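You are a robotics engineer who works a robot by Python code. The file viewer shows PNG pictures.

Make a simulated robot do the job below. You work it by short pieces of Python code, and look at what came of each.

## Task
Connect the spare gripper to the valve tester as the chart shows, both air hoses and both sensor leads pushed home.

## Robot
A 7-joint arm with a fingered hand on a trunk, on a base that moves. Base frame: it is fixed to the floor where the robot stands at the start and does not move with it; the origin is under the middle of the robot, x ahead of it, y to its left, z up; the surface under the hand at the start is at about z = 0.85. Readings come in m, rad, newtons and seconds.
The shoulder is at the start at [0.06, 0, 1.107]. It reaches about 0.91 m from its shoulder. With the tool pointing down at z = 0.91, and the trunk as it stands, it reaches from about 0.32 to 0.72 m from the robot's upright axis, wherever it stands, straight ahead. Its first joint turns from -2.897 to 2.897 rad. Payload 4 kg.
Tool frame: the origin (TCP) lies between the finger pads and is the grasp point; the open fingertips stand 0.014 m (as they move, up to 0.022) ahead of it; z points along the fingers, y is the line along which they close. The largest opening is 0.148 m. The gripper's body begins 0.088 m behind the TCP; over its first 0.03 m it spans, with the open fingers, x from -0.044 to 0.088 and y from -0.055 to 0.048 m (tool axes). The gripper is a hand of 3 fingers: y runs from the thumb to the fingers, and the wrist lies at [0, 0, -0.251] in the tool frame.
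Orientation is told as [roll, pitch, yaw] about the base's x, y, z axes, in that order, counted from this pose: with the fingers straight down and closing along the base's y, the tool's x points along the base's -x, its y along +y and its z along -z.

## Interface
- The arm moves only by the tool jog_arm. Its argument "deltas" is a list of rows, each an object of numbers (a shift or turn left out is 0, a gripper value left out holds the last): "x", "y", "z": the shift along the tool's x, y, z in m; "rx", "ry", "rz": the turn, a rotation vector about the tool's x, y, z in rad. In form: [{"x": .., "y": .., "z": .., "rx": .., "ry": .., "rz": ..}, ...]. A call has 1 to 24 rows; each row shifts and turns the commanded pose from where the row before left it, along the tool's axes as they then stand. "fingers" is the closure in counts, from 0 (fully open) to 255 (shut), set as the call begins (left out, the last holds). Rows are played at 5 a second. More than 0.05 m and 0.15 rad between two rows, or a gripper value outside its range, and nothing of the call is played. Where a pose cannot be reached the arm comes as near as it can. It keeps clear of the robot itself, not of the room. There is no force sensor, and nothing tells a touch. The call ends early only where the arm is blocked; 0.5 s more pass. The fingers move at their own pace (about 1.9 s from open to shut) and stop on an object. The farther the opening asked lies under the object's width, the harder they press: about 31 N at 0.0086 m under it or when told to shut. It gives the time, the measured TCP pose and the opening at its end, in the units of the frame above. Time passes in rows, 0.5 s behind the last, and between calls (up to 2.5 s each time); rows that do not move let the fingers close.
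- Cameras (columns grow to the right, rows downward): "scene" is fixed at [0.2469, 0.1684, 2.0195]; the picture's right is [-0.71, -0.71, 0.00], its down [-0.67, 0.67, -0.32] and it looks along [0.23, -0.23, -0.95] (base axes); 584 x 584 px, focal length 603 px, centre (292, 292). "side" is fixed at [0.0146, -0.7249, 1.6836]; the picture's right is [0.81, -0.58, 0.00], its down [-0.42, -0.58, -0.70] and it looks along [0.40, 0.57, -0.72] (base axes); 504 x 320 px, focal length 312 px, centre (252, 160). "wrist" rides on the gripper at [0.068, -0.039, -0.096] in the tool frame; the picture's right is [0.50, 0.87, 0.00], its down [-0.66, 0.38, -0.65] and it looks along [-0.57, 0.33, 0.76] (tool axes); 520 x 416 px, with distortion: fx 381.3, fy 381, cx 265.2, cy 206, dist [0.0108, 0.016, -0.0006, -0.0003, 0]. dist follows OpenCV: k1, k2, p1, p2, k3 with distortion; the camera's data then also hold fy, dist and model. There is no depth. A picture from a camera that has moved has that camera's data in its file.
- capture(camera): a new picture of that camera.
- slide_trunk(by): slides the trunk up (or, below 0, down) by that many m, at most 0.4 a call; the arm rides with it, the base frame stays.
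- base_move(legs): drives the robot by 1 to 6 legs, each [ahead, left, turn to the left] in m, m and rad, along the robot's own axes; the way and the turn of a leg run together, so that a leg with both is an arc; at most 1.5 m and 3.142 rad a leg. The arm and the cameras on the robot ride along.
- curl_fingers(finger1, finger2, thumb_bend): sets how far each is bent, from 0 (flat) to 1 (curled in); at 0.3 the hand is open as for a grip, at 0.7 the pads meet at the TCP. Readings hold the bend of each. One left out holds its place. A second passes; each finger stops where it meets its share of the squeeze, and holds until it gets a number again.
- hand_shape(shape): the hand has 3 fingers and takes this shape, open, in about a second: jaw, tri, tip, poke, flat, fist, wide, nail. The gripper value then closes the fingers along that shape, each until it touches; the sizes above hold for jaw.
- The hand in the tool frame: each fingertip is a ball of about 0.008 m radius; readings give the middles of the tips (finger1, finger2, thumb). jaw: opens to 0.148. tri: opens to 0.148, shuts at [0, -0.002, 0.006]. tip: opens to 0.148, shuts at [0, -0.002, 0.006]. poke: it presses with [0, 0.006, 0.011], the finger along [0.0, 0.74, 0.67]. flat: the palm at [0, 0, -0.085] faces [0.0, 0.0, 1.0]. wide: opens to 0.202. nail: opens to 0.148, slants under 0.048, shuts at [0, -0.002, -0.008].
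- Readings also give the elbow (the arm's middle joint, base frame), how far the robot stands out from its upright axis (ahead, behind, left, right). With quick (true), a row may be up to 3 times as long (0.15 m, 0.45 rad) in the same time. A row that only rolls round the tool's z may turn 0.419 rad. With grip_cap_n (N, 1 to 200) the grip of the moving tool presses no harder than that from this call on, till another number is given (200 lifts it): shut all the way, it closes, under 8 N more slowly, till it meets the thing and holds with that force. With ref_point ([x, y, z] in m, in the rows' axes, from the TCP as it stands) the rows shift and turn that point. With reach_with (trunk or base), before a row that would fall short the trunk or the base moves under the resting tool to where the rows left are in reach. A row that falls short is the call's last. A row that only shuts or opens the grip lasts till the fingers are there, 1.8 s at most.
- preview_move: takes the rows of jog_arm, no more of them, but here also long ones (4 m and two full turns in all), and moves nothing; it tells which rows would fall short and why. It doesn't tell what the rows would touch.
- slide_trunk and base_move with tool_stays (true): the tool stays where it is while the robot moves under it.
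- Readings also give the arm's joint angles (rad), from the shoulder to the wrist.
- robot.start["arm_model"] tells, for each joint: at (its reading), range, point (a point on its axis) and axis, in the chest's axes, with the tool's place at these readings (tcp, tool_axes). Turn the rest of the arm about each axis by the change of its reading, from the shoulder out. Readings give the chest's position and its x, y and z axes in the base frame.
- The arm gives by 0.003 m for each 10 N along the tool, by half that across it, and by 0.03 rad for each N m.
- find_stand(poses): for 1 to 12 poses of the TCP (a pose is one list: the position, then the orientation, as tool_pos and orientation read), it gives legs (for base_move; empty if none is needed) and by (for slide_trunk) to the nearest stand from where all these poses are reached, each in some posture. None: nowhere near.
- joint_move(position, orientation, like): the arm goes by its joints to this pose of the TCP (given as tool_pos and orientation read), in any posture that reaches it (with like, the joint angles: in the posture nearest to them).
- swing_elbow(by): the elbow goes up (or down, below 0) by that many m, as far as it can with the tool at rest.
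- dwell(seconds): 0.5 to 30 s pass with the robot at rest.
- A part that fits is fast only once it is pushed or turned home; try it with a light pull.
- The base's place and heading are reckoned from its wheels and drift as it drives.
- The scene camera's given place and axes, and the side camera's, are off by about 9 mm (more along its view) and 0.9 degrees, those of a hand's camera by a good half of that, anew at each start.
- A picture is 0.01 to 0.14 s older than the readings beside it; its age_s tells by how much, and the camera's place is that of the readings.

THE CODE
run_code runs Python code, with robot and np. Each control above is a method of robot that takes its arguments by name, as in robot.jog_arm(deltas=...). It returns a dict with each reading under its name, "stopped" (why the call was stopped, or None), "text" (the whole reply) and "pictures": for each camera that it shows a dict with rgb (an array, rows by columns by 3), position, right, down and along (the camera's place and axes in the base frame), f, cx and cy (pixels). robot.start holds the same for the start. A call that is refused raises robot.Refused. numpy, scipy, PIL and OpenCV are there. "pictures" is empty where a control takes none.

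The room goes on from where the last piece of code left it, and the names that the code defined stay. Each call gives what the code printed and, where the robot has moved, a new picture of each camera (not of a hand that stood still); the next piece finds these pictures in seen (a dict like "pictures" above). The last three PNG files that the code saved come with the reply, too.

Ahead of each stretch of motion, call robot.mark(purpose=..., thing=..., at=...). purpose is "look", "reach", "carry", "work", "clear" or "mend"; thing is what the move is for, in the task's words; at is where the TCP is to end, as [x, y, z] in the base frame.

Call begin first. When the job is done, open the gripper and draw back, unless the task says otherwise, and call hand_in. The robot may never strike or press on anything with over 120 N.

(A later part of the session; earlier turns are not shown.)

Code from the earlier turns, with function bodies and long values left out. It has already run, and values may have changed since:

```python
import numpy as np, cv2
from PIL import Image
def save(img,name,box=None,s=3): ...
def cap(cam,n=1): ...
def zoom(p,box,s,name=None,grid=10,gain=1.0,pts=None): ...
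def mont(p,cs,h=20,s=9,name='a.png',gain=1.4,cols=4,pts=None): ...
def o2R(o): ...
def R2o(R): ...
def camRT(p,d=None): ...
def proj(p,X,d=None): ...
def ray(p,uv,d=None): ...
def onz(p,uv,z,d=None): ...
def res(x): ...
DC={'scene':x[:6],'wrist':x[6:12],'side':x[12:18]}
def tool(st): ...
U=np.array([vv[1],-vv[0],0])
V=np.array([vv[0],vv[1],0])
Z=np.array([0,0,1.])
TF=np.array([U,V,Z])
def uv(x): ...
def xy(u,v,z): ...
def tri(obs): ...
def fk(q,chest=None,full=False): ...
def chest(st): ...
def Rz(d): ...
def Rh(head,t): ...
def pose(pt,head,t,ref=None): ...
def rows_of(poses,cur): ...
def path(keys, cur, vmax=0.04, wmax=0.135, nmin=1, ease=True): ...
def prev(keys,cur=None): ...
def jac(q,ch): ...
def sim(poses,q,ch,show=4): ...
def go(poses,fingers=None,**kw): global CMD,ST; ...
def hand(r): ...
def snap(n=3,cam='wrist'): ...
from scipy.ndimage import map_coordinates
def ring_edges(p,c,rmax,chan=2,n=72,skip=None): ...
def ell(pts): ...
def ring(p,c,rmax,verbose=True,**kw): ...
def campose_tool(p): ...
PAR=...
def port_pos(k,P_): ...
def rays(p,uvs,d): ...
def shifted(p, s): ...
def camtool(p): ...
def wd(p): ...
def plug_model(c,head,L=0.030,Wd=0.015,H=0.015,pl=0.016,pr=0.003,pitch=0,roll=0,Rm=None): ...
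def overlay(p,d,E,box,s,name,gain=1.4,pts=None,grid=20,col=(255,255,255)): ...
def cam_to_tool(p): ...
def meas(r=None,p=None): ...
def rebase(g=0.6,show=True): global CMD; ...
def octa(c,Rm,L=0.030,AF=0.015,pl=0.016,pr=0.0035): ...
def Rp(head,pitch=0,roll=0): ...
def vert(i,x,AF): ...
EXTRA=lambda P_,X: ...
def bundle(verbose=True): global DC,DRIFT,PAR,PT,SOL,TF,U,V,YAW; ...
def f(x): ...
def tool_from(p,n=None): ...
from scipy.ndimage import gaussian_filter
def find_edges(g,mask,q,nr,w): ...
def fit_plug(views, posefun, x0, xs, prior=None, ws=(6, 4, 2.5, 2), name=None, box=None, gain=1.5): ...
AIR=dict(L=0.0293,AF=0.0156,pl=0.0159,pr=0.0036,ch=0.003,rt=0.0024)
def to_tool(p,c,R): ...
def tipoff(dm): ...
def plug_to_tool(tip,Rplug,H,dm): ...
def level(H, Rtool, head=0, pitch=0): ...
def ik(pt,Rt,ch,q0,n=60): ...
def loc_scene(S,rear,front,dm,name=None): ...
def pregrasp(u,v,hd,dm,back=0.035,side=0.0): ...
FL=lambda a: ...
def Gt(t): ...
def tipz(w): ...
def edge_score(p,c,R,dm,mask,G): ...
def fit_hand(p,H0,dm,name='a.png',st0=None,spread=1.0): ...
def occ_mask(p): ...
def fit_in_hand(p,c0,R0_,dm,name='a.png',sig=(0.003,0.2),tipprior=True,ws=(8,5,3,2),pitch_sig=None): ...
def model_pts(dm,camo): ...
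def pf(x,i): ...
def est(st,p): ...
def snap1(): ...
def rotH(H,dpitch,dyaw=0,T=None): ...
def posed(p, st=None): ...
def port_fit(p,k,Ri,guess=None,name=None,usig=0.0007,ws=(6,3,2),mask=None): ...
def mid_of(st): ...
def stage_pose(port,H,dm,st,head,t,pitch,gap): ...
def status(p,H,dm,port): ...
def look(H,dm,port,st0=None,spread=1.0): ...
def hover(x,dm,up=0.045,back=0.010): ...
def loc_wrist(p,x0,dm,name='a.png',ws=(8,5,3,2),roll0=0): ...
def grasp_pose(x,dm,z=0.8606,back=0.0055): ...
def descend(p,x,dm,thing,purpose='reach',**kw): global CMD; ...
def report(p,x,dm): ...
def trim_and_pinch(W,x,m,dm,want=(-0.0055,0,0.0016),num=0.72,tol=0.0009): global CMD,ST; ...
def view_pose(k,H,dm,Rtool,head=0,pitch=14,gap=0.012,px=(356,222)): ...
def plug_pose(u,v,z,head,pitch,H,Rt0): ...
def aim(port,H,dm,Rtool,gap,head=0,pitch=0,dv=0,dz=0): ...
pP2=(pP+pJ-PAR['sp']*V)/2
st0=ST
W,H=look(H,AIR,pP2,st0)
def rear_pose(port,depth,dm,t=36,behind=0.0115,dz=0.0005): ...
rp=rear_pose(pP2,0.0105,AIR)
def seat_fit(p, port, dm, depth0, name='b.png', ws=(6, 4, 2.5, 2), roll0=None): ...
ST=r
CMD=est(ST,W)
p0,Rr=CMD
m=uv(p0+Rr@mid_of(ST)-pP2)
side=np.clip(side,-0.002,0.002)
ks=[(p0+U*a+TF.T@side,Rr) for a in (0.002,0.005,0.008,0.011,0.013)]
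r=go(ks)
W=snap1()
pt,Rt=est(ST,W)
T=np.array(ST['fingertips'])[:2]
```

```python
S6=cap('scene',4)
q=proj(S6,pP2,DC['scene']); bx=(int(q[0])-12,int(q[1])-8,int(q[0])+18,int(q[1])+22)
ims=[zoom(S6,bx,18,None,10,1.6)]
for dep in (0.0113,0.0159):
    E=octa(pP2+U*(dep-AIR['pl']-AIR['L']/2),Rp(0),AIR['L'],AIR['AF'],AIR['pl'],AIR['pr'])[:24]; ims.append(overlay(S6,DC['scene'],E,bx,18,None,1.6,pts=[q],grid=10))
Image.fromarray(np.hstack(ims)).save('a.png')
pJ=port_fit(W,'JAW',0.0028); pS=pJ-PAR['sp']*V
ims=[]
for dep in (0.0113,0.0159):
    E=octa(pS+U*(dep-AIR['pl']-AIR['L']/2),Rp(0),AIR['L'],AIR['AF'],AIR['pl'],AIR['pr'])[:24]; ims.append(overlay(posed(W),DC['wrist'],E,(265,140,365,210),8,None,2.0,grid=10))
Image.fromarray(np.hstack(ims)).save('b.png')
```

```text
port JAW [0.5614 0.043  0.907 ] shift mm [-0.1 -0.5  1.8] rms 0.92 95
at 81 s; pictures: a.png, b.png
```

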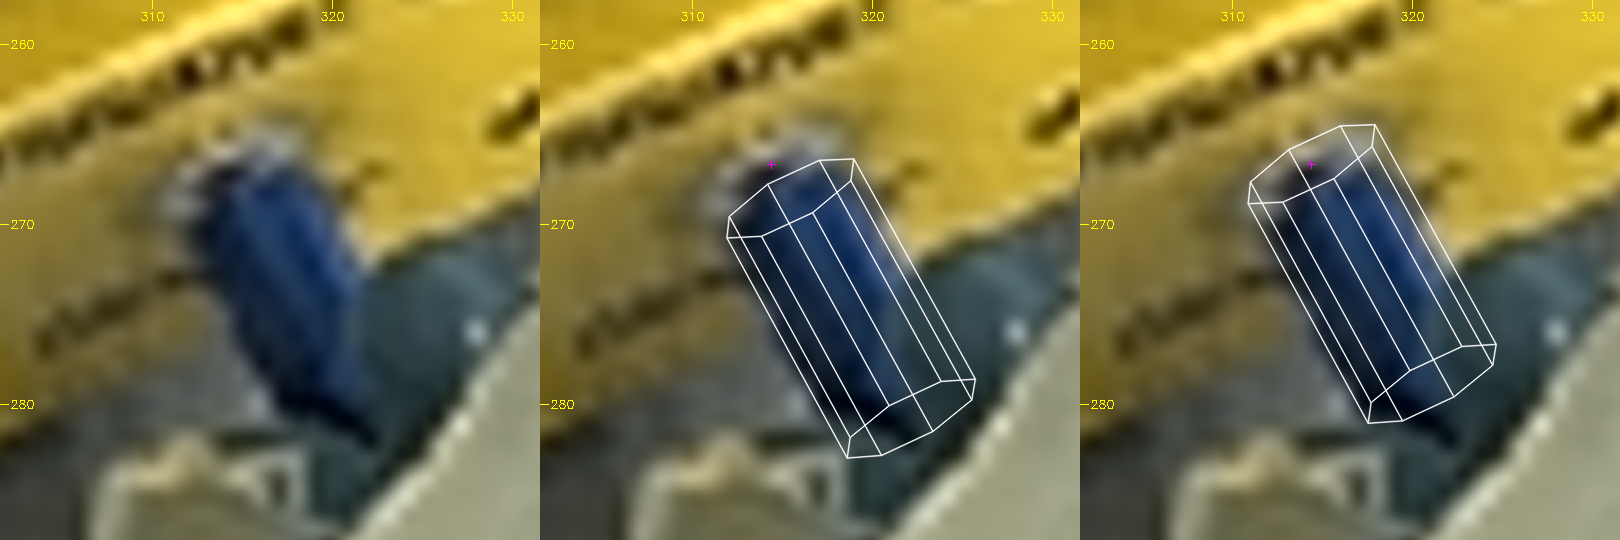

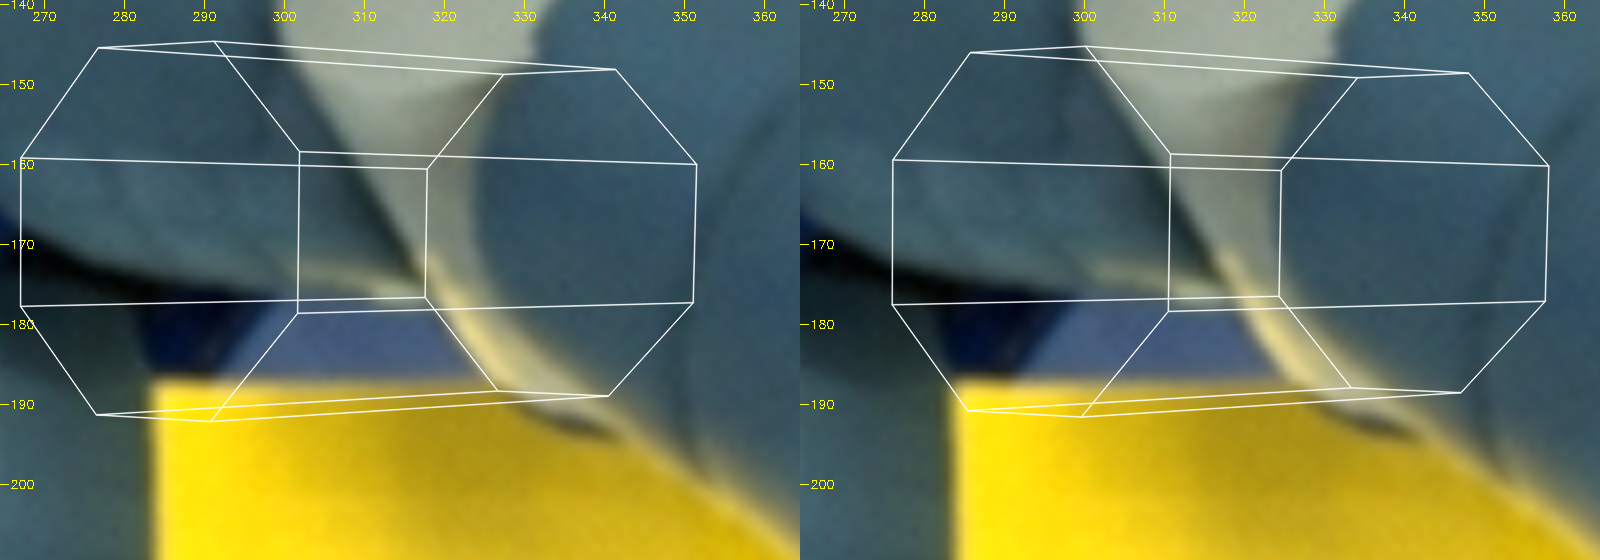

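```python
p0,Rr=CMD
ks=[(p0+U*a+TF.T@np.array([0,-0.0007,0.0003]),Rr) for a in (0.002,0.004,0.006)]
r=go(ks); hand(r); W=snap1(); pt,Rt=est(ST,W); T=np.array(ST['fingertips'])[:2]; print('tips - port',np.round((pt+T@Rt.T-pP2)@TF.T*1e3,1))
def gap_view(W,port,dm,deps,k=None,Ri=None,off=0):
    S=cap('scene',3); q=proj(S,port,DC['scene']); bx=(int(q[0])-12,int(q[1])-8,int(q[0])+18,int(q[1])+22); ims=[zoom(S,bx,18,None,10,1.6)]
    mk=lambda P_,dep:octa(P_+U*(dep-dm['pl']-dm['L']/2),Rp(0),dm['L'],dm['AF'],dm['pl'],dm['pr'])[:24]
    for dep in deps: ims.append(overlay(S,DC['scene'],mk(port,dep),bx,18,None,1.6,pts=[q],grid=10))
    Image.fromarray(np.hstack(ims)).save('a.png')
    pS=port if k is None else port_fit(W,k,Ri)+off*PAR['sp']*V
    q=proj(posed(W),pS-0.017*U,DC['wrist']); bx=(int(q[0])-55,int(q[1])-35,int(q[0])+45,int(q[1])+35)
    Image.fromarray(np.hstack([overlay(posed(W),DC['wrist'],mk(pS,dep),bx,8,None,2.0,grid=10) for dep in deps])).save('b.png')
gap_view(W,pP2,AIR,(0.0113,0.0159),'JAW',0.0028,-1)
```

```text
t 82.3 stopped None tcp [ 0.5205 -0.0171  0.9108] err mm [-9.2 -0.2  0.1] rot [0.004  0.0056 0.0007] q [-1.152, -0.522, -1.21, 2.026, -0.848, 0.799, 0.614]
width 0.04 bend [0.7, 0.71, 1.0] tips [[0.0101, -0.0034, 0.0055], [-0.0079, -0.0021, 0.0052], [-0.0004, 0.0275, -0.0396]]
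tips - port [[-40.2   8.8  -1.1]
 [-39.2  -9.2  -0.1]]
port JAW [0.5612 0.043  0.907 ] shift mm [-0.2 -0.4  1.8] rms 0.95 85
at 82 s; pictures: scene, wrist, side, a.png, b.png
```

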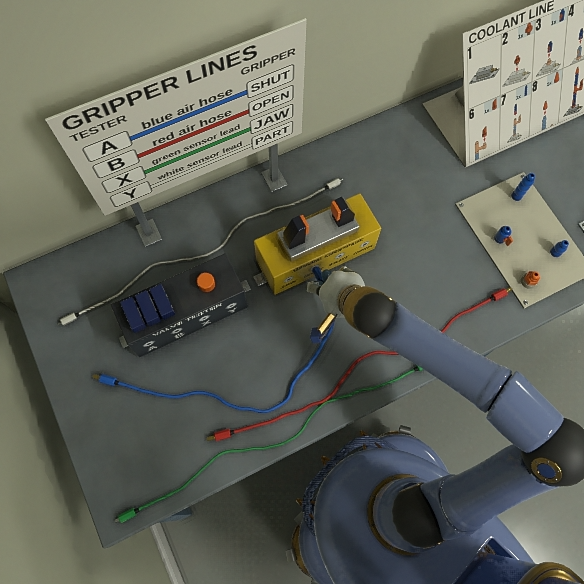

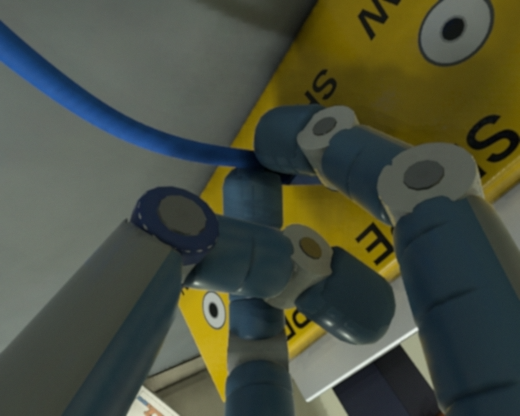

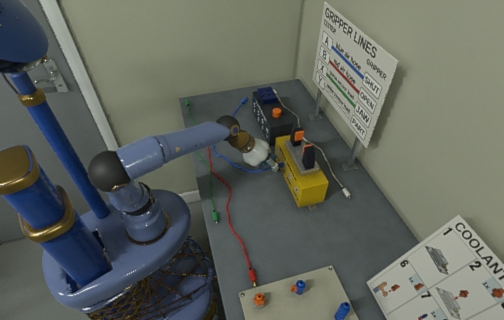

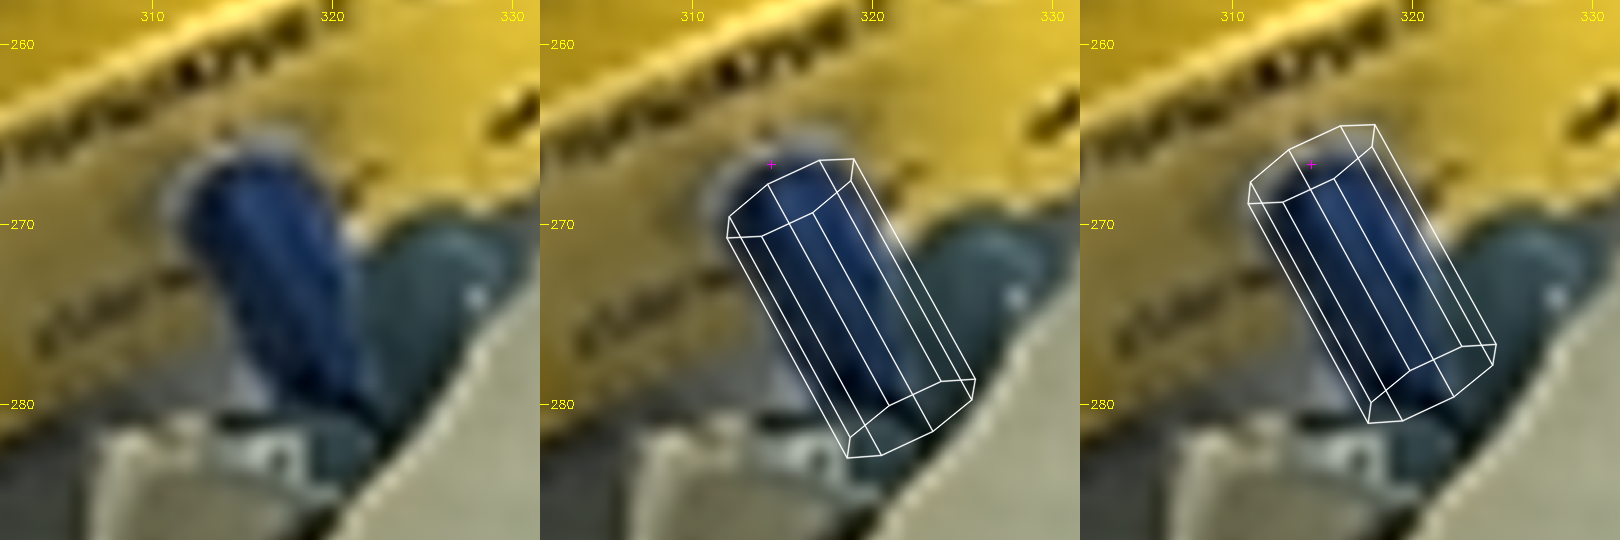

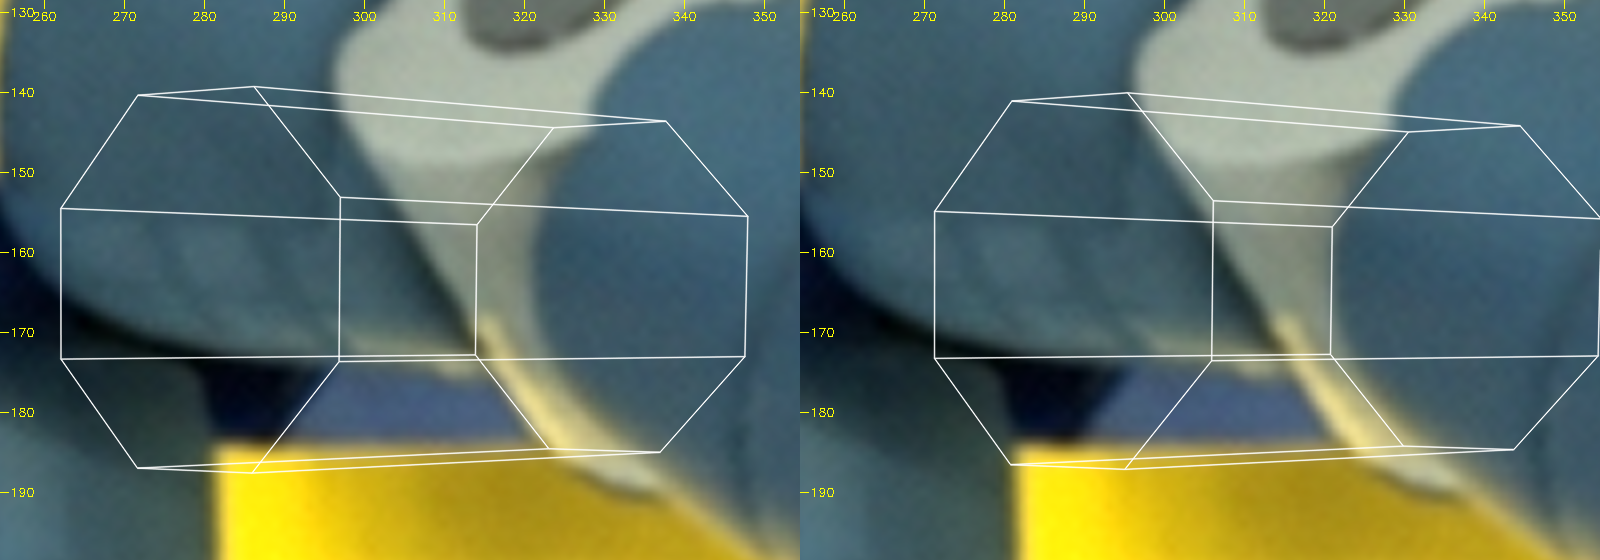

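```python
p0,Rr=CMD
r=go([(p0-U*a,Rr) for a in (0.004,0.009,0.013,0.015)]); hand(r); W=snap1(); pt,Rt=est(ST,W); T=np.array(ST['fingertips'])[:2]; print('tips - port',np.round((pt+T@Rt.T-pP2)@TF.T*1e3,1))
gap_view(W,pP2,AIR,(0.0113,0.0159),'JAW',0.0028,-1)
```

```text
t 83.5 stopped None tcp [ 0.5127 -0.0158  0.9098] err mm [-2.   1.1 -0.9] rot [ 0.005  -0.0034  0.0027] q [-1.091, -0.532, -1.152, 2.065, -0.857, 0.787, 0.63]
width 0.0353 bend [0.69, 0.68, 1.0] tips [[0.0079, 0.0055, 0.0058], [-0.0099, 0.006, 0.0046], [-0.0003, 0.0286, -0.0386]]
tips - port [[-40.7   6.7   2.2]
 [-40.9 -11.1   3.4]]
port JAW [0.5613 0.0421 0.907 ] shift mm [-0.2 -1.3  1.8] rms 0.93 96
at 83 s; pictures: scene, wrist, side, a.png, b.png
```

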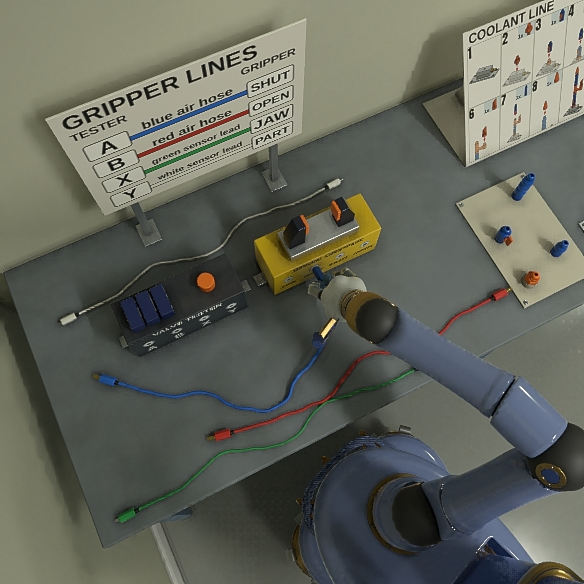

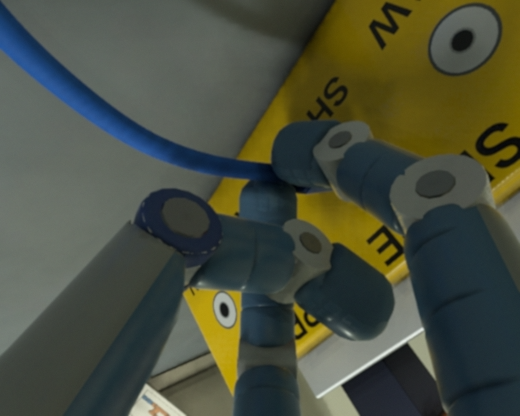

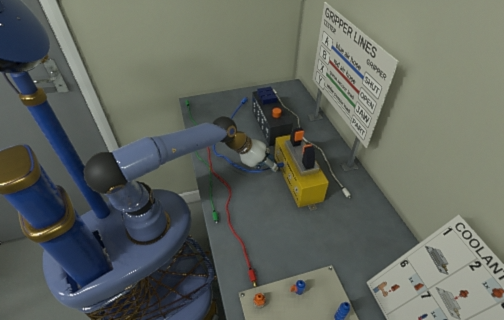

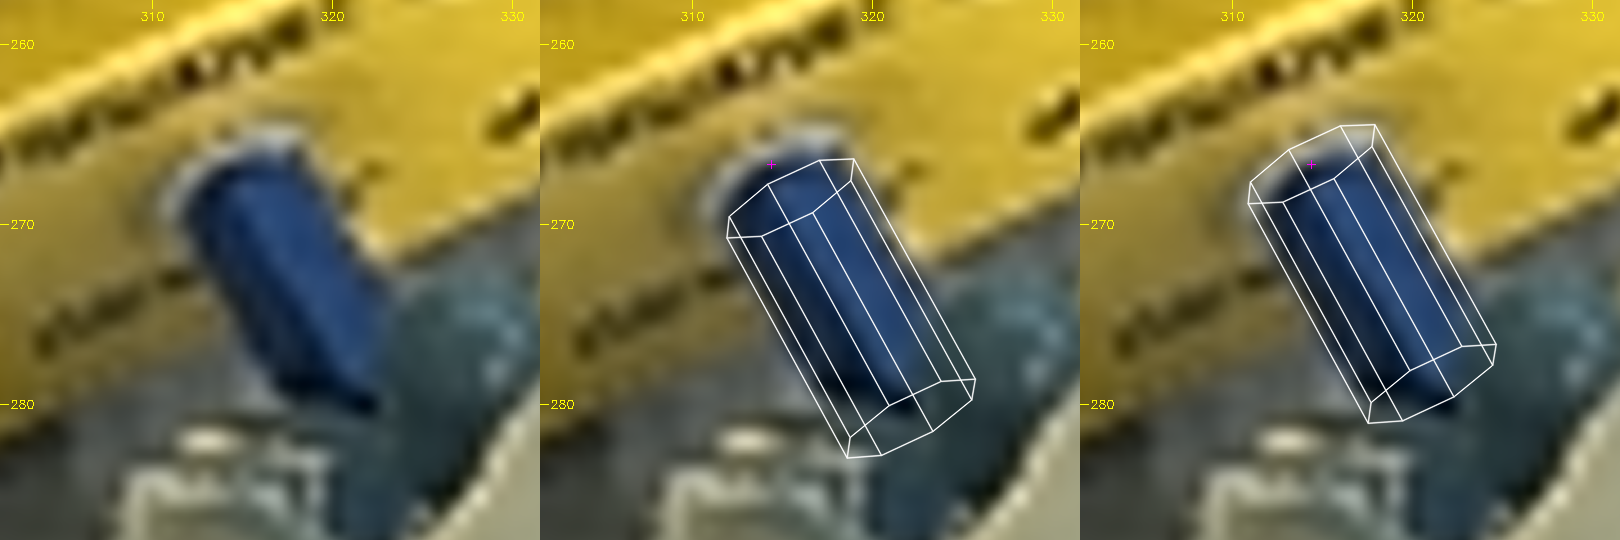

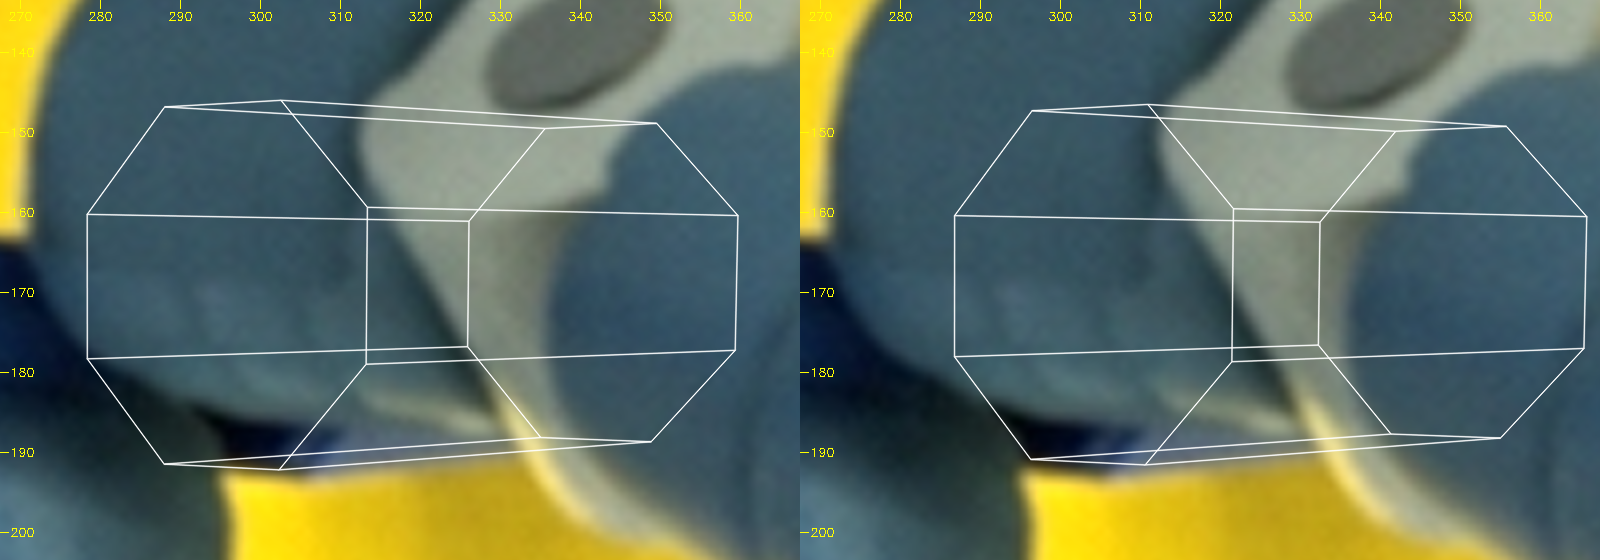

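```python
r=robot.curl_fingers(finger1=0.605,finger2=0.605); ST=r; hand(r)
W=snap(2); pJ=port_fit(W,'JAW',0.0028); pS=pJ-PAR['sp']*V
xs=seat_fit(W,pP2,AIR,0.0135)
zoom(W,(280,120,400,220),9,'c.png',10,1.8)
```

```text
width 0.0368 bend [0.59, 0.6, 1.0] tips [[0.0241, 0.0141, 0.0053], [-0.0231, 0.0137, 0.0051], [0.0007, 0.0288, -0.0383]]
port JAW [0.5612 0.042  0.9068] shift mm [-0.2 -1.5  1.6] rms 0.97 92
depth mm 11.5 of 15.9 dv,dz [-0.6  0.8] head,pitch,roll [0.1 0.3 1.4] rms 0.61 117 score 2.98
at 85 s; pictures: scene, wrist, side, b.png, c.png
```

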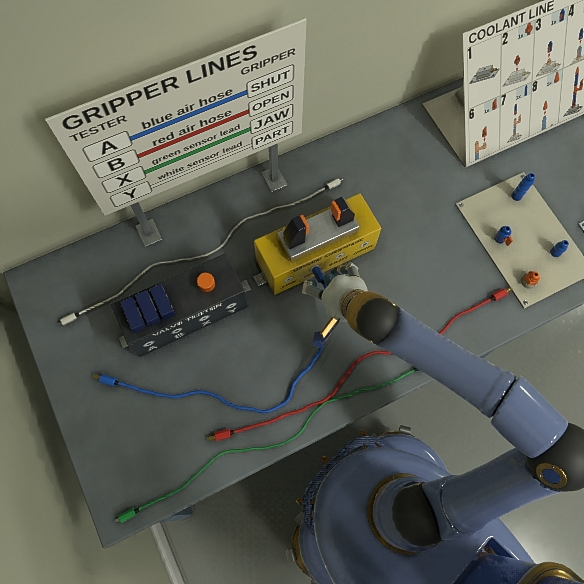

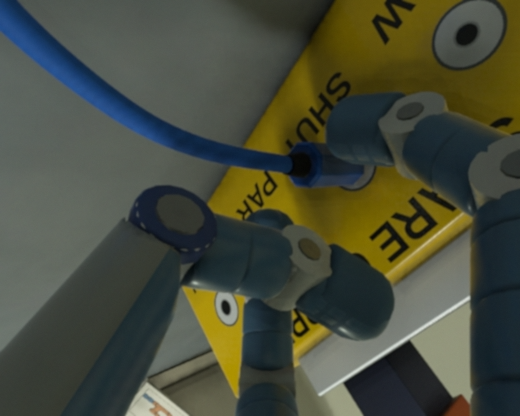

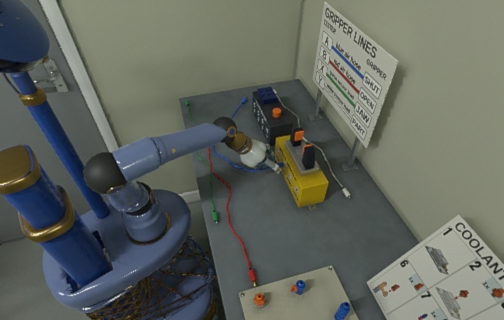

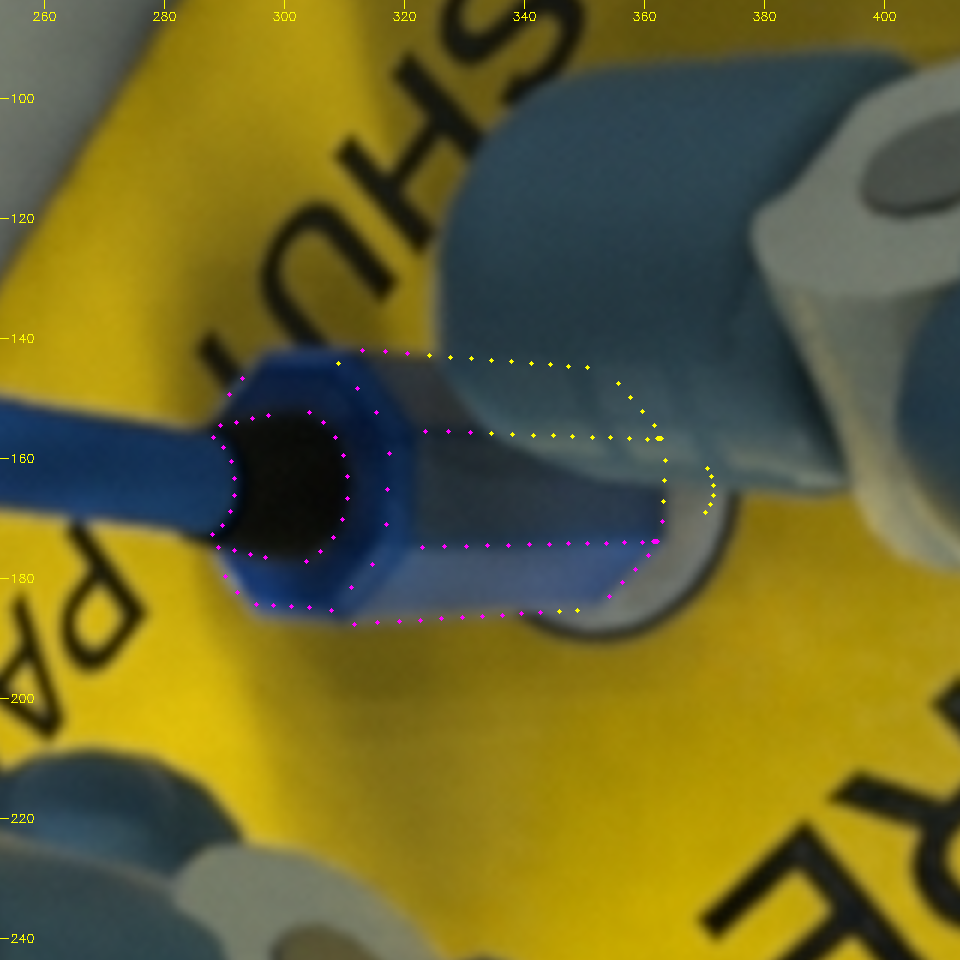

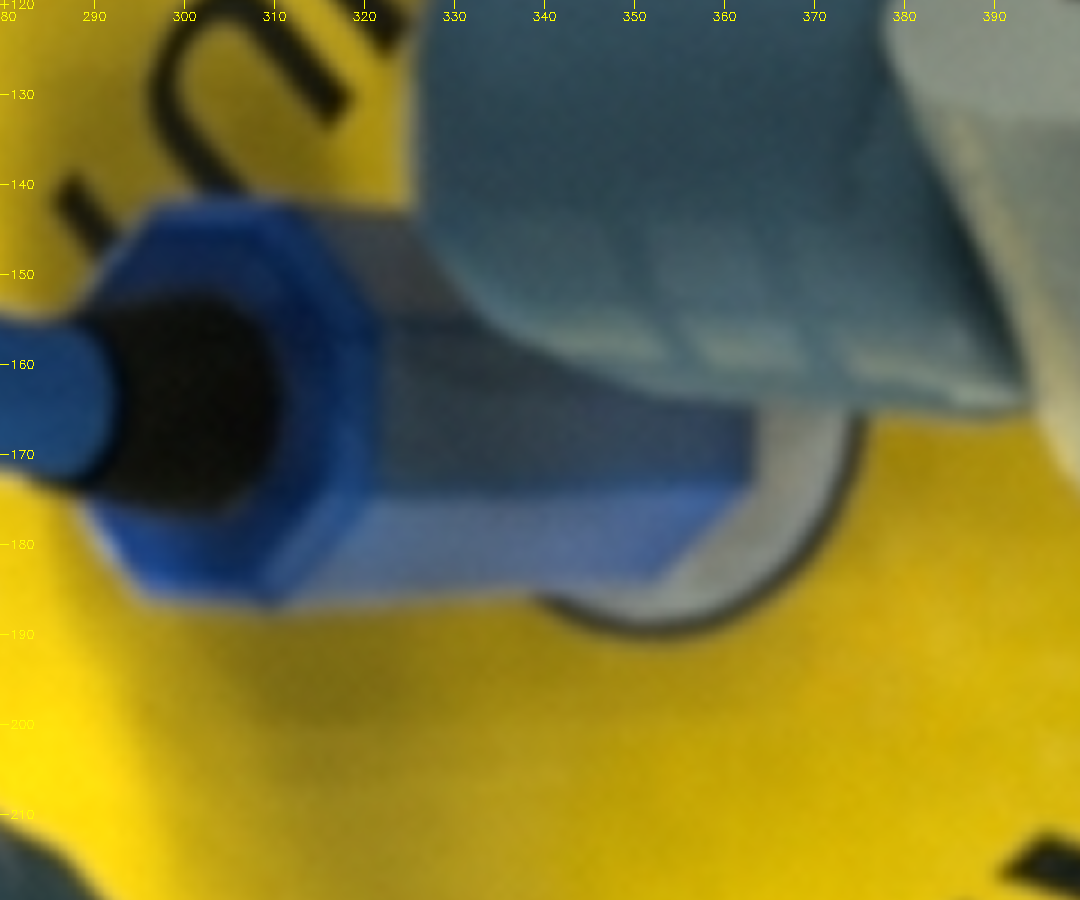

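```python
def gap_fit(p,port,dm,depth0,name='b.png'):
    # plug and its own ring in one picture: the picture's pose error drops out
    q=posed(p); d=DC['wrist']; mask=occ_mask(p); xs=seat_fit(p,port,dm,depth0,name=None)
    an=np.linspace(0,2*np.pi,72,endpoint=False); circ=np.outer(np.cos(an),V)+np.outer(np.sin(an),Z); tan=-np.outer(np.sin(an),V)+np.outer(np.cos(an),Z)
    def pf(x,i):
        R=Rp(x[3],x[4],x[5]); return port+x[1]*V+x[2]*Z+R[:,0]*(x[0]-dm['pl']-dm['L']/2),R,dm
    x=xs.copy()
    for it in range(3):
        c,R,_=pf(x,0); hull=cv2.convexHull(proj(q,np.array([c+R@vert(i,s*dm['L']/2,dm['AF']+0.001) for i in range(8) for s in(1,-1)]),d).astype(np.int32)); m2=cv2.dilate(mask,np.ones((5,5),np.uint8)); cv2.fillPoly(m2,[hull],1)
        pc=port+x[1]*V+x[2]*Z; qq=proj(q,pc+circ*0.0099,d); tg=proj(q,pc+circ*0.0099+tan*1e-4,d)-qq; tg/=np.linalg.norm(tg,axis=1)[:,None]; nr=np.c_[-tg[:,1],tg[:,0]]
        nr*=np.sign(((qq-proj(q,pc,d))*nr).sum(1))[:,None]
        ss=np.arange(-5,5.01,0.1); g=p['rgbf'][:,:,2]; E=[]
        for a,n_ in zip(qq,nr):
            pr=map_coordinates(g,[a[1]+ss*n_[1],a[0]+ss*n_[0]],order=3,mode='nearest'); E.append(a+n_*ss[np.argmin(np.gradient(pr)[3:-3])+3])
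        E=np.array(E); ins=lambda Q:m2[np.clip(Q[:,1].astype(int),0,415),np.clip(Q[:,0].astype(int),0,519)]==0; ok=ins(E)&ins(qq)
        pri=lambda x:[x[1]/0.003,x[2]/0.003,x[3]/4,x[4]/4]*4+list((((proj(q,port+x[1]*V+x[2]*Z+circ*0.0099,d)-E)*nr).sum(1)/0.4)[ok])
        x,sd,rms,n=fit_plug([(p,q,d,mask)],pf,x,[1e-3]*3+[1,1,1],prior=pri,ws=(2.5,2))
    c,R,_=pf(x,0); P_=model_pts(dm,R.T@(camRT(q,d)[1]-c))[0]; w=proj(q,c,d)
    zoom(p,(int(w[0])-60,int(w[1])-45,int(w[0])+60,int(w[1])+45),8,name,10,1.8,pts=np.vstack([proj(q,c+P_@R.T,d),E[ok]]))
    print('GAP mm %.1f +- %.1f'%((dm['pl']-x[0])*1e3,sd[0]*1e3),'dv,dz',np.round(x[1:3]*1e3,1),'head,pitch',np.round(x[3:5],1),'ring pts',ok.sum(),'rms %.2f'%rms); return x
xg=gap_fit(W,pP2,AIR,0.012)
```

```text
depth mm 11.5 of 15.9 dv,dz [-0.6  0.8] head,pitch,roll [0.1 0.3 1.4] rms 0.61 117 score 2.99
GAP mm 3.8 +- 0.4 dv,dz [-0.5  0.5] head,pitch [0.8 0.4] ring pts 16 rms 0.74
at 85 s; pictures: b.png
```

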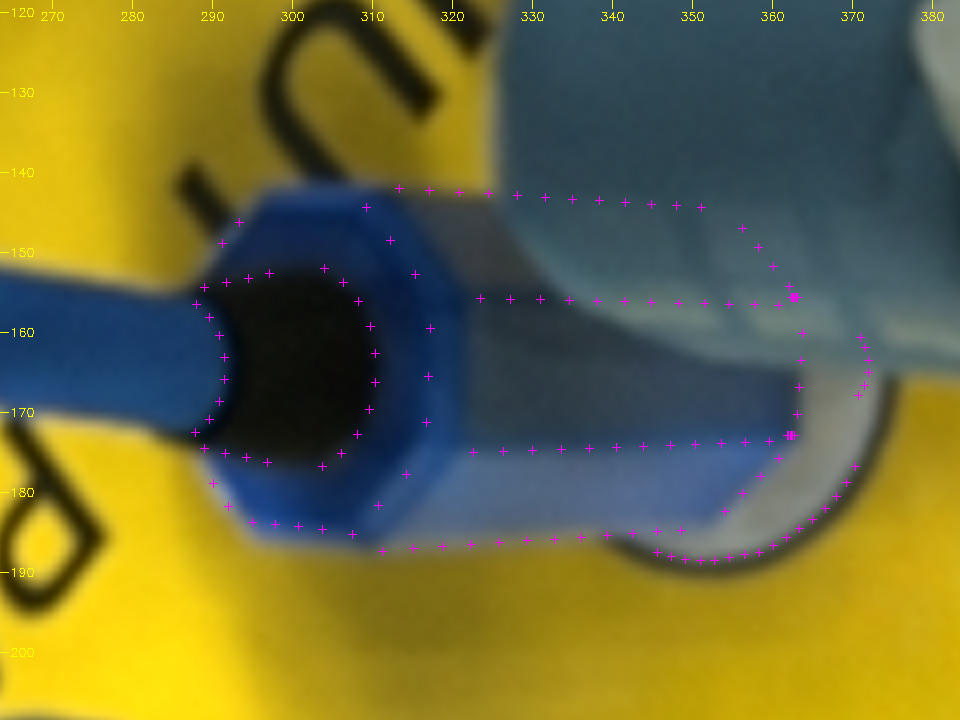

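```python
pP3=pP2+xg[1]*V+xg[2]*Z
def tips_rel(port):
    global W
    W=snap1(); pt,Rt=est(ST,W); T=np.array(ST['fingertips'])[:2]; m=(pt+T@Rt.T-port)@TF.T; print('tips - port',np.round(m*1e3,1).tolist(),'tip y %.1f'%(T[:,1].mean()*1e3)); return m.mean(0)
r=robot.curl_fingers(finger1=0.71,finger2=0.71); ST=r; hand(r)
m=tips_rel(pP3); CMD=est(ST,W); p0,Rr=CMD; side=np.clip(np.array([0,-m[1],-m[2]]),-0.002,0.002)
ks=[(p0+U*a+TF.T@side+Z*0.18*max(0,a-0.002),Rr) for a in (0.002,0.005,0.008,0.011,0.014,0.016)]
robot.mark(purpose='work',thing='blue air hose plug, press home in SHUT',at=FL(ks[-1][0]))
r=go(ks); hand(r); m=tips_rel(pP3)
gap_view(W,pP3,AIR,(0.012,0.0159),'JAW',0.0028,-1)
```

```text
width 0.0383 bend [0.68, 0.69, 1.0] tips [[0.0091, 0.0026, 0.0074], [-0.0086, 0.0038, 0.0062], [-0.0001, 0.0274, -0.039]]
tips - port [[-41.1, 7.6, -0.3], [-40.8, -10.2, 1.2]] tip y 3.2
t 87.5 stopped None tcp [ 0.5228 -0.0159  0.9128] err mm [-7.   0.1 -0.1] rot [-0.002   0.0098 -0.0033] q [-1.157, -0.508, -1.22, 2.014, -0.834, 0.796, 0.606]
width 0.0409 bend [0.7, 0.71, 1.0] tips [[0.01, -0.0041, 0.0048], [-0.0081, -0.0021, 0.0025], [0.0004, 0.0279, -0.0399]]
tips - port [[-38.5, 9.0, 0.1], [-38.2, -9.1, 3.1]] tip y -3.1
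port JAW [0.5611 0.0427 0.9069] shift mm [-0.4 -0.7  1.6] rms 1.03 82
at 87 s; pictures: scene, wrist, side, a.png, b.png
```

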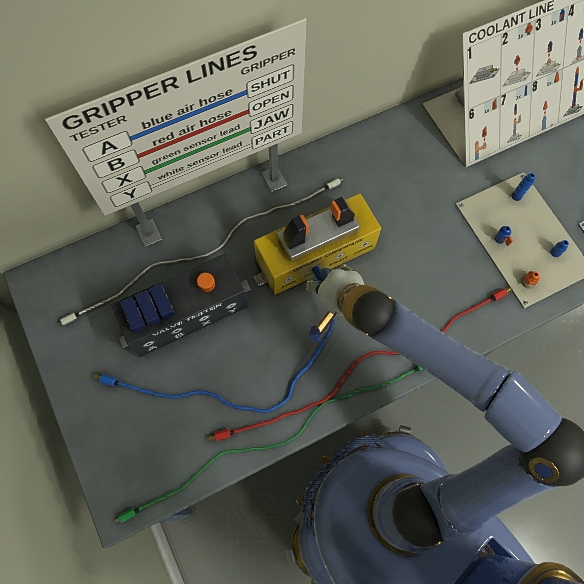

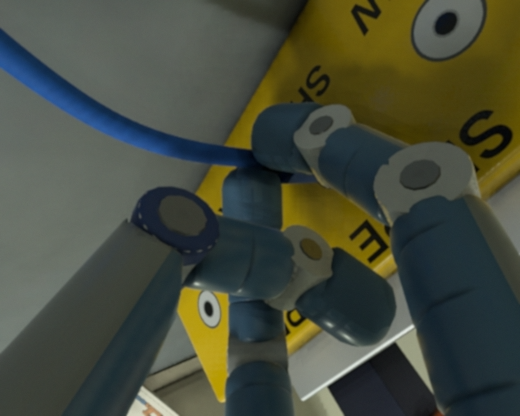

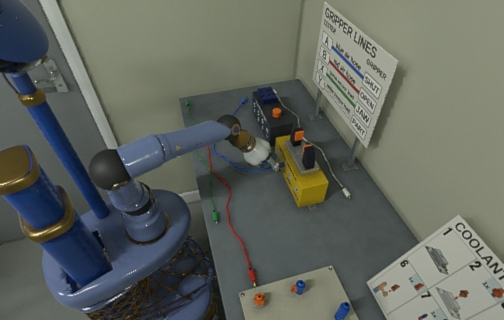

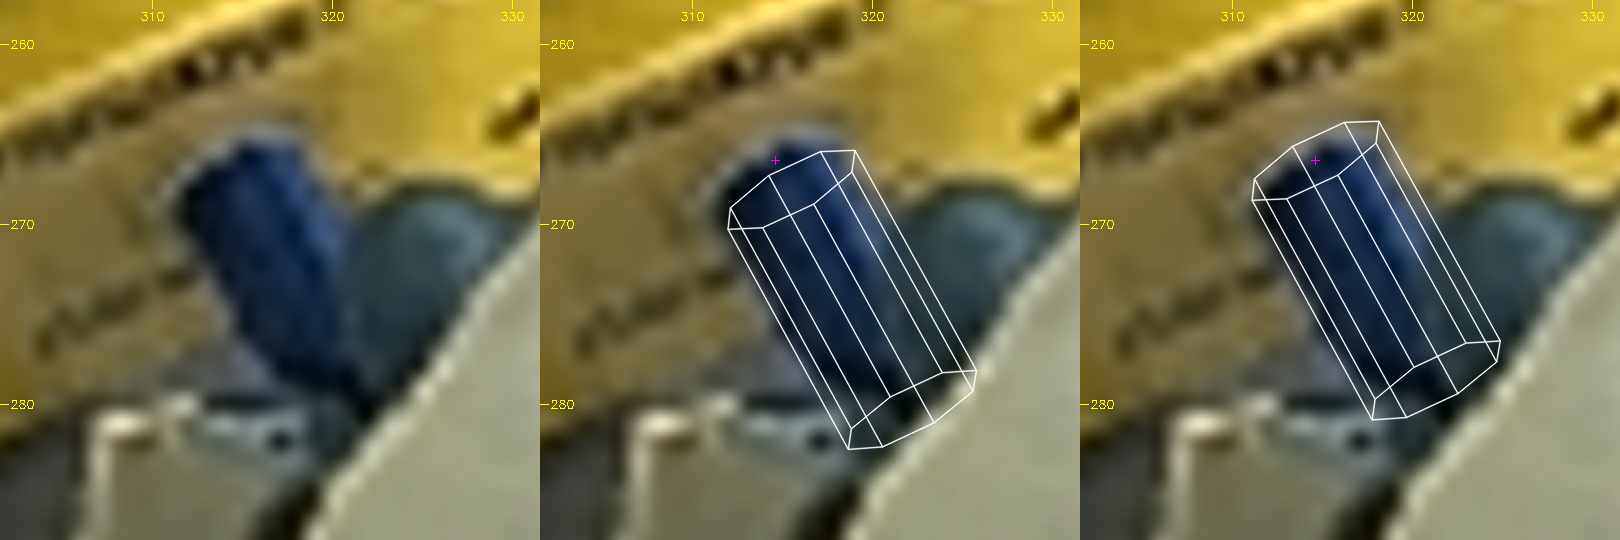

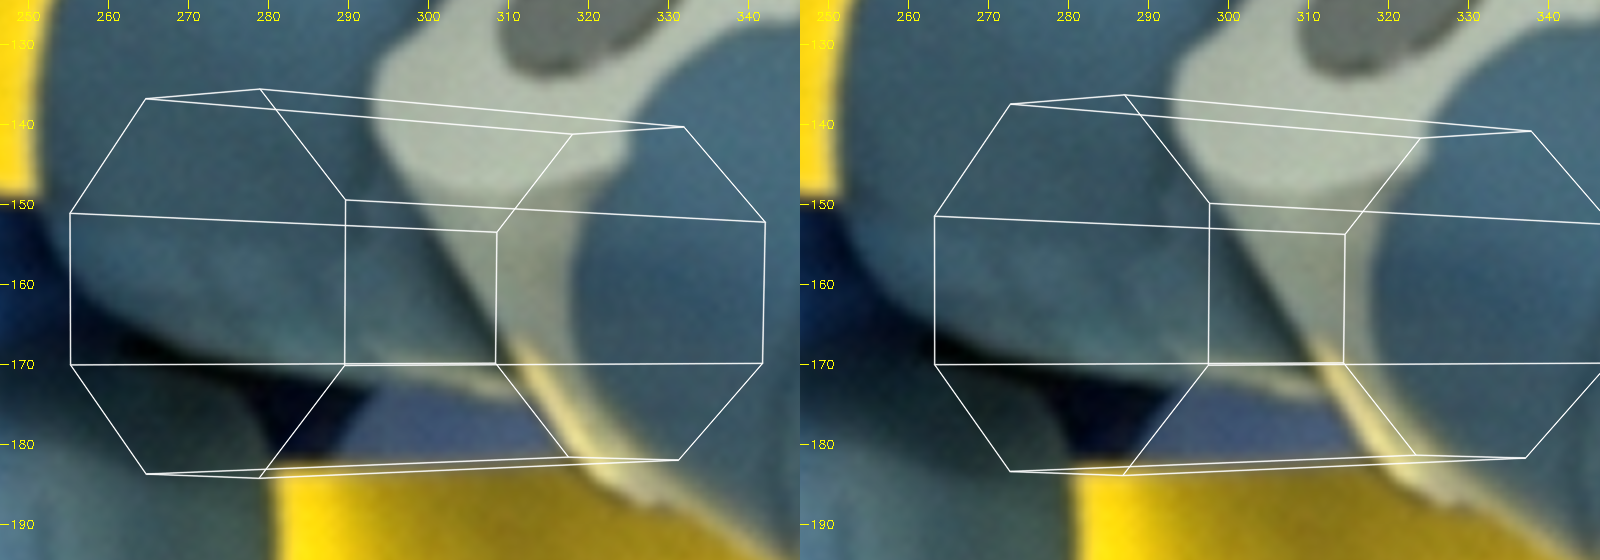

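```python
pe=CMD[0]; neutral=p0+TF.T@side+U*0.0035
ks=[(pe+U*0.003+Z*0.0003,Rr),(pe+U*0.003+Z*0.0003,Rr),(pe-U*0.004-Z*0.001,Rr),(neutral+U*0.003,Rr),(neutral,Rr),(neutral-U*0.003-Z*0.0005,Rr),(neutral-U*0.005-Z*0.001,Rr)]
r=go(ks); hand(r); m=tips_rel(pP3)
r=robot.curl_fingers(finger1=0.61,finger2=0.61); ST=r; hand(r)
W=snap(2); xg=gap_fit(W,pP3,AIR,0.015)
```

```text
t 89.3 stopped None tcp [ 0.5128 -0.0138  0.9099] err mm [0.6 2.2 0.6] rot [ 0.001   0.0018 -0.0014] q [-1.082, -0.52, -1.15, 2.066, -0.846, 0.775, 0.625]
width 0.0382 bend [0.69, 0.69, 1.0] tips [[0.0096, 0.0038, 0.0069], [-0.0105, 0.0036, 0.0067], [0.0002, 0.0283, -0.0387]]
tips - port [[-40.4, 10.4, 0.1], [-40.7, -9.7, 0.1]] tip y 3.7
width 0.0374 bend [0.61, 0.61, 1.0] tips [[0.0208, 0.0127, 0.0057], [-0.0203, 0.012, 0.0064], [0.0003, 0.0294, -0.0383]]
depth mm 14.9 of 15.9 dv,dz [-0.3 -0.2] head,pitch,roll [-0.6  2.2 -2.8] rms 0.41 106 score 2.89
GAP mm 2.2 +- 0.4 dv,dz [1.1 0.1] head,pitch [0.7 1.5] ring pts 15 rms 0.52
at 90 s; pictures: scene, wrist, side, b.png
```

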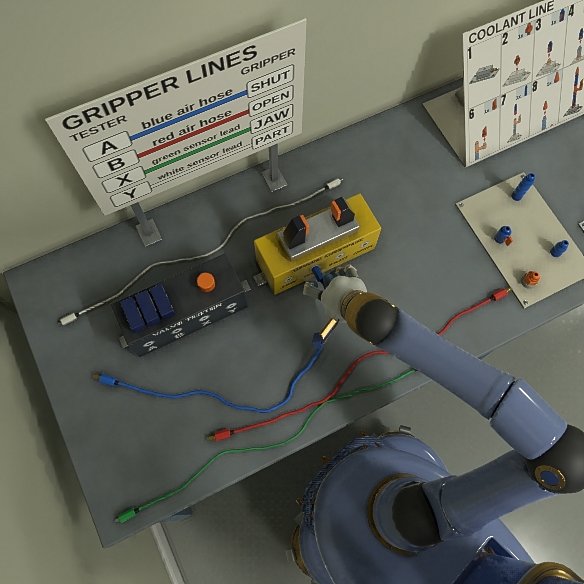

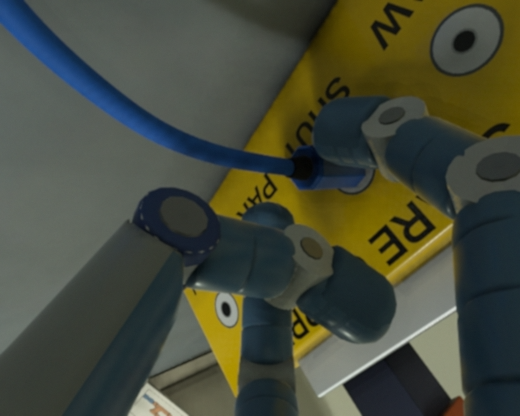

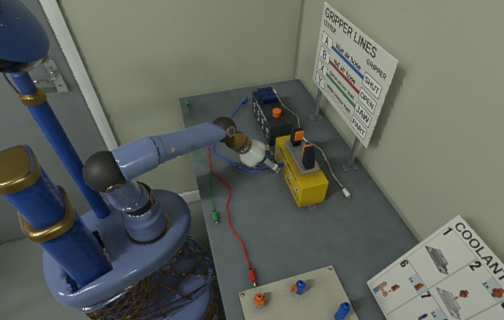

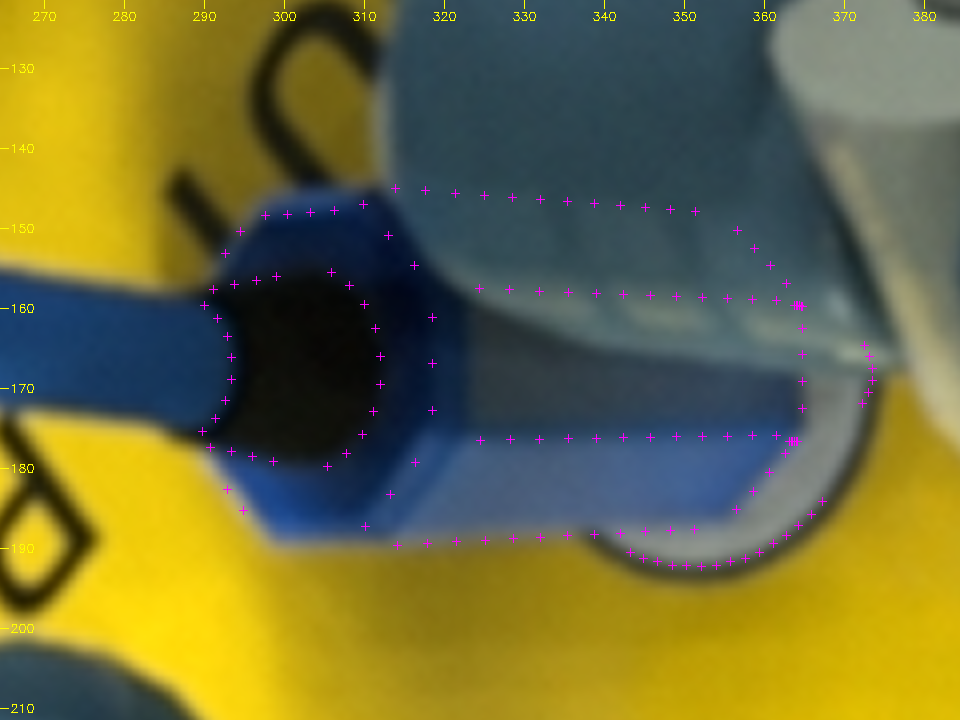

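```python
Wprev=W; xprev=xg
r=robot.curl_fingers(finger1=0.72,finger2=0.72); ST=r; hand(r)
m=tips_rel(pP3); CMD=est(ST,W); p0,Rr=CMD; side=np.clip(np.array([0,-m[1],-m[2]]),-0.002,0.002)
ks=[(p0+U*a+TF.T@side+Z*0.16*max(0,a-0.002),Rr) for a in (0.003,0.007,0.011,0.015,0.018,0.020)]
r=go(ks); hand(r); m=tips_rel(pP3)
gap_view(W,pP3,AIR,(0.015,0.017),'JAW',0.0028,-1)
ks=[(p0+U*a+TF.T@side+Z*0.16*max(0,a-0.002),Rr) for a in (0.014,0.007,0.001,-0.002,-0.004)]
r=go(ks); hand(r); m=tips_rel(pP3)
r=robot.curl_fingers(finger1=0.61,finger2=0.61); ST=r; hand(r)
W=snap(2); xg=gap_fit(W,pP3,AIR,0.015,name='c.png')
```

```text
width 0.0363 bend [0.7, 0.69, 1.0] tips [[0.007, 0.0032, 0.0063], [-0.0104, 0.0031, 0.0061], [0.0006, 0.0276, -0.0383]]
tips - port [[-42.3, 7.6, 0.4], [-42.4, -9.8, 0.4]] tip y 3.1
t 93.2 stopped None tcp [ 0.5233 -0.0151  0.9126] err mm [-9.4 -1.1 -0.2] rot [-0.0009  0.0069 -0.0023] q [-1.162, -0.508, -1.225, 2.016, -0.836, 0.791, 0.609]
width 0.0392 bend [0.71, 0.72, 1.0] tips [[0.0089, -0.0036, 0.0031], [-0.007, -0.0034, 0.0032], [0.0001, 0.0285, -0.0386]]
tips - port [[-38.8, 9.3, 1.0], [-38.6, -6.6, 1.0]] tip y -3.5
port JAW [0.5611 0.0428 0.9068] shift mm [-0.4 -0.6  1.6] rms 0.92 82
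t 94.6 stopped None tcp [ 0.5091 -0.0144  0.9091] err mm [ 0.4 -0.4 -0.8] rot [ 0.0021 -0.0011  0.0006] q [-1.065, -0.525, -1.131, 2.082, -0.852, 0.777, 0.634]
width 0.0357 bend [0.7, 0.68, 1.0] tips [[0.0061, 0.006, 0.005], [-0.0117, 0.0058, 0.0063], [0.0001, 0.0285, -0.0386]]
tips - port [[-44.5, 7.6, 1.5], [-43.8, -10.2, 0.3]] tip y 5.9
width 0.0366 bend [0.61, 0.61, 1.0] tips [[0.0213, 0.0121, 0.0062], [-0.0215, 0.0119, 0.0056], [0.0009, 0.0279, -0.0376]]
depth mm 14.8 of 15.9 dv,dz [ 0.1 -0.9] head,pitch,roll [ 1.4  2.2 43.1] rms 0.44 103 score 2.86
GAP mm 2.1 +- 0.4 dv,dz [ 0.4 -0.4] head,pitch [1. 2.] ring pts 16 rms 0.51
at 96 s; pictures: scene, wrist, side, a.png, b.png, c.png
```

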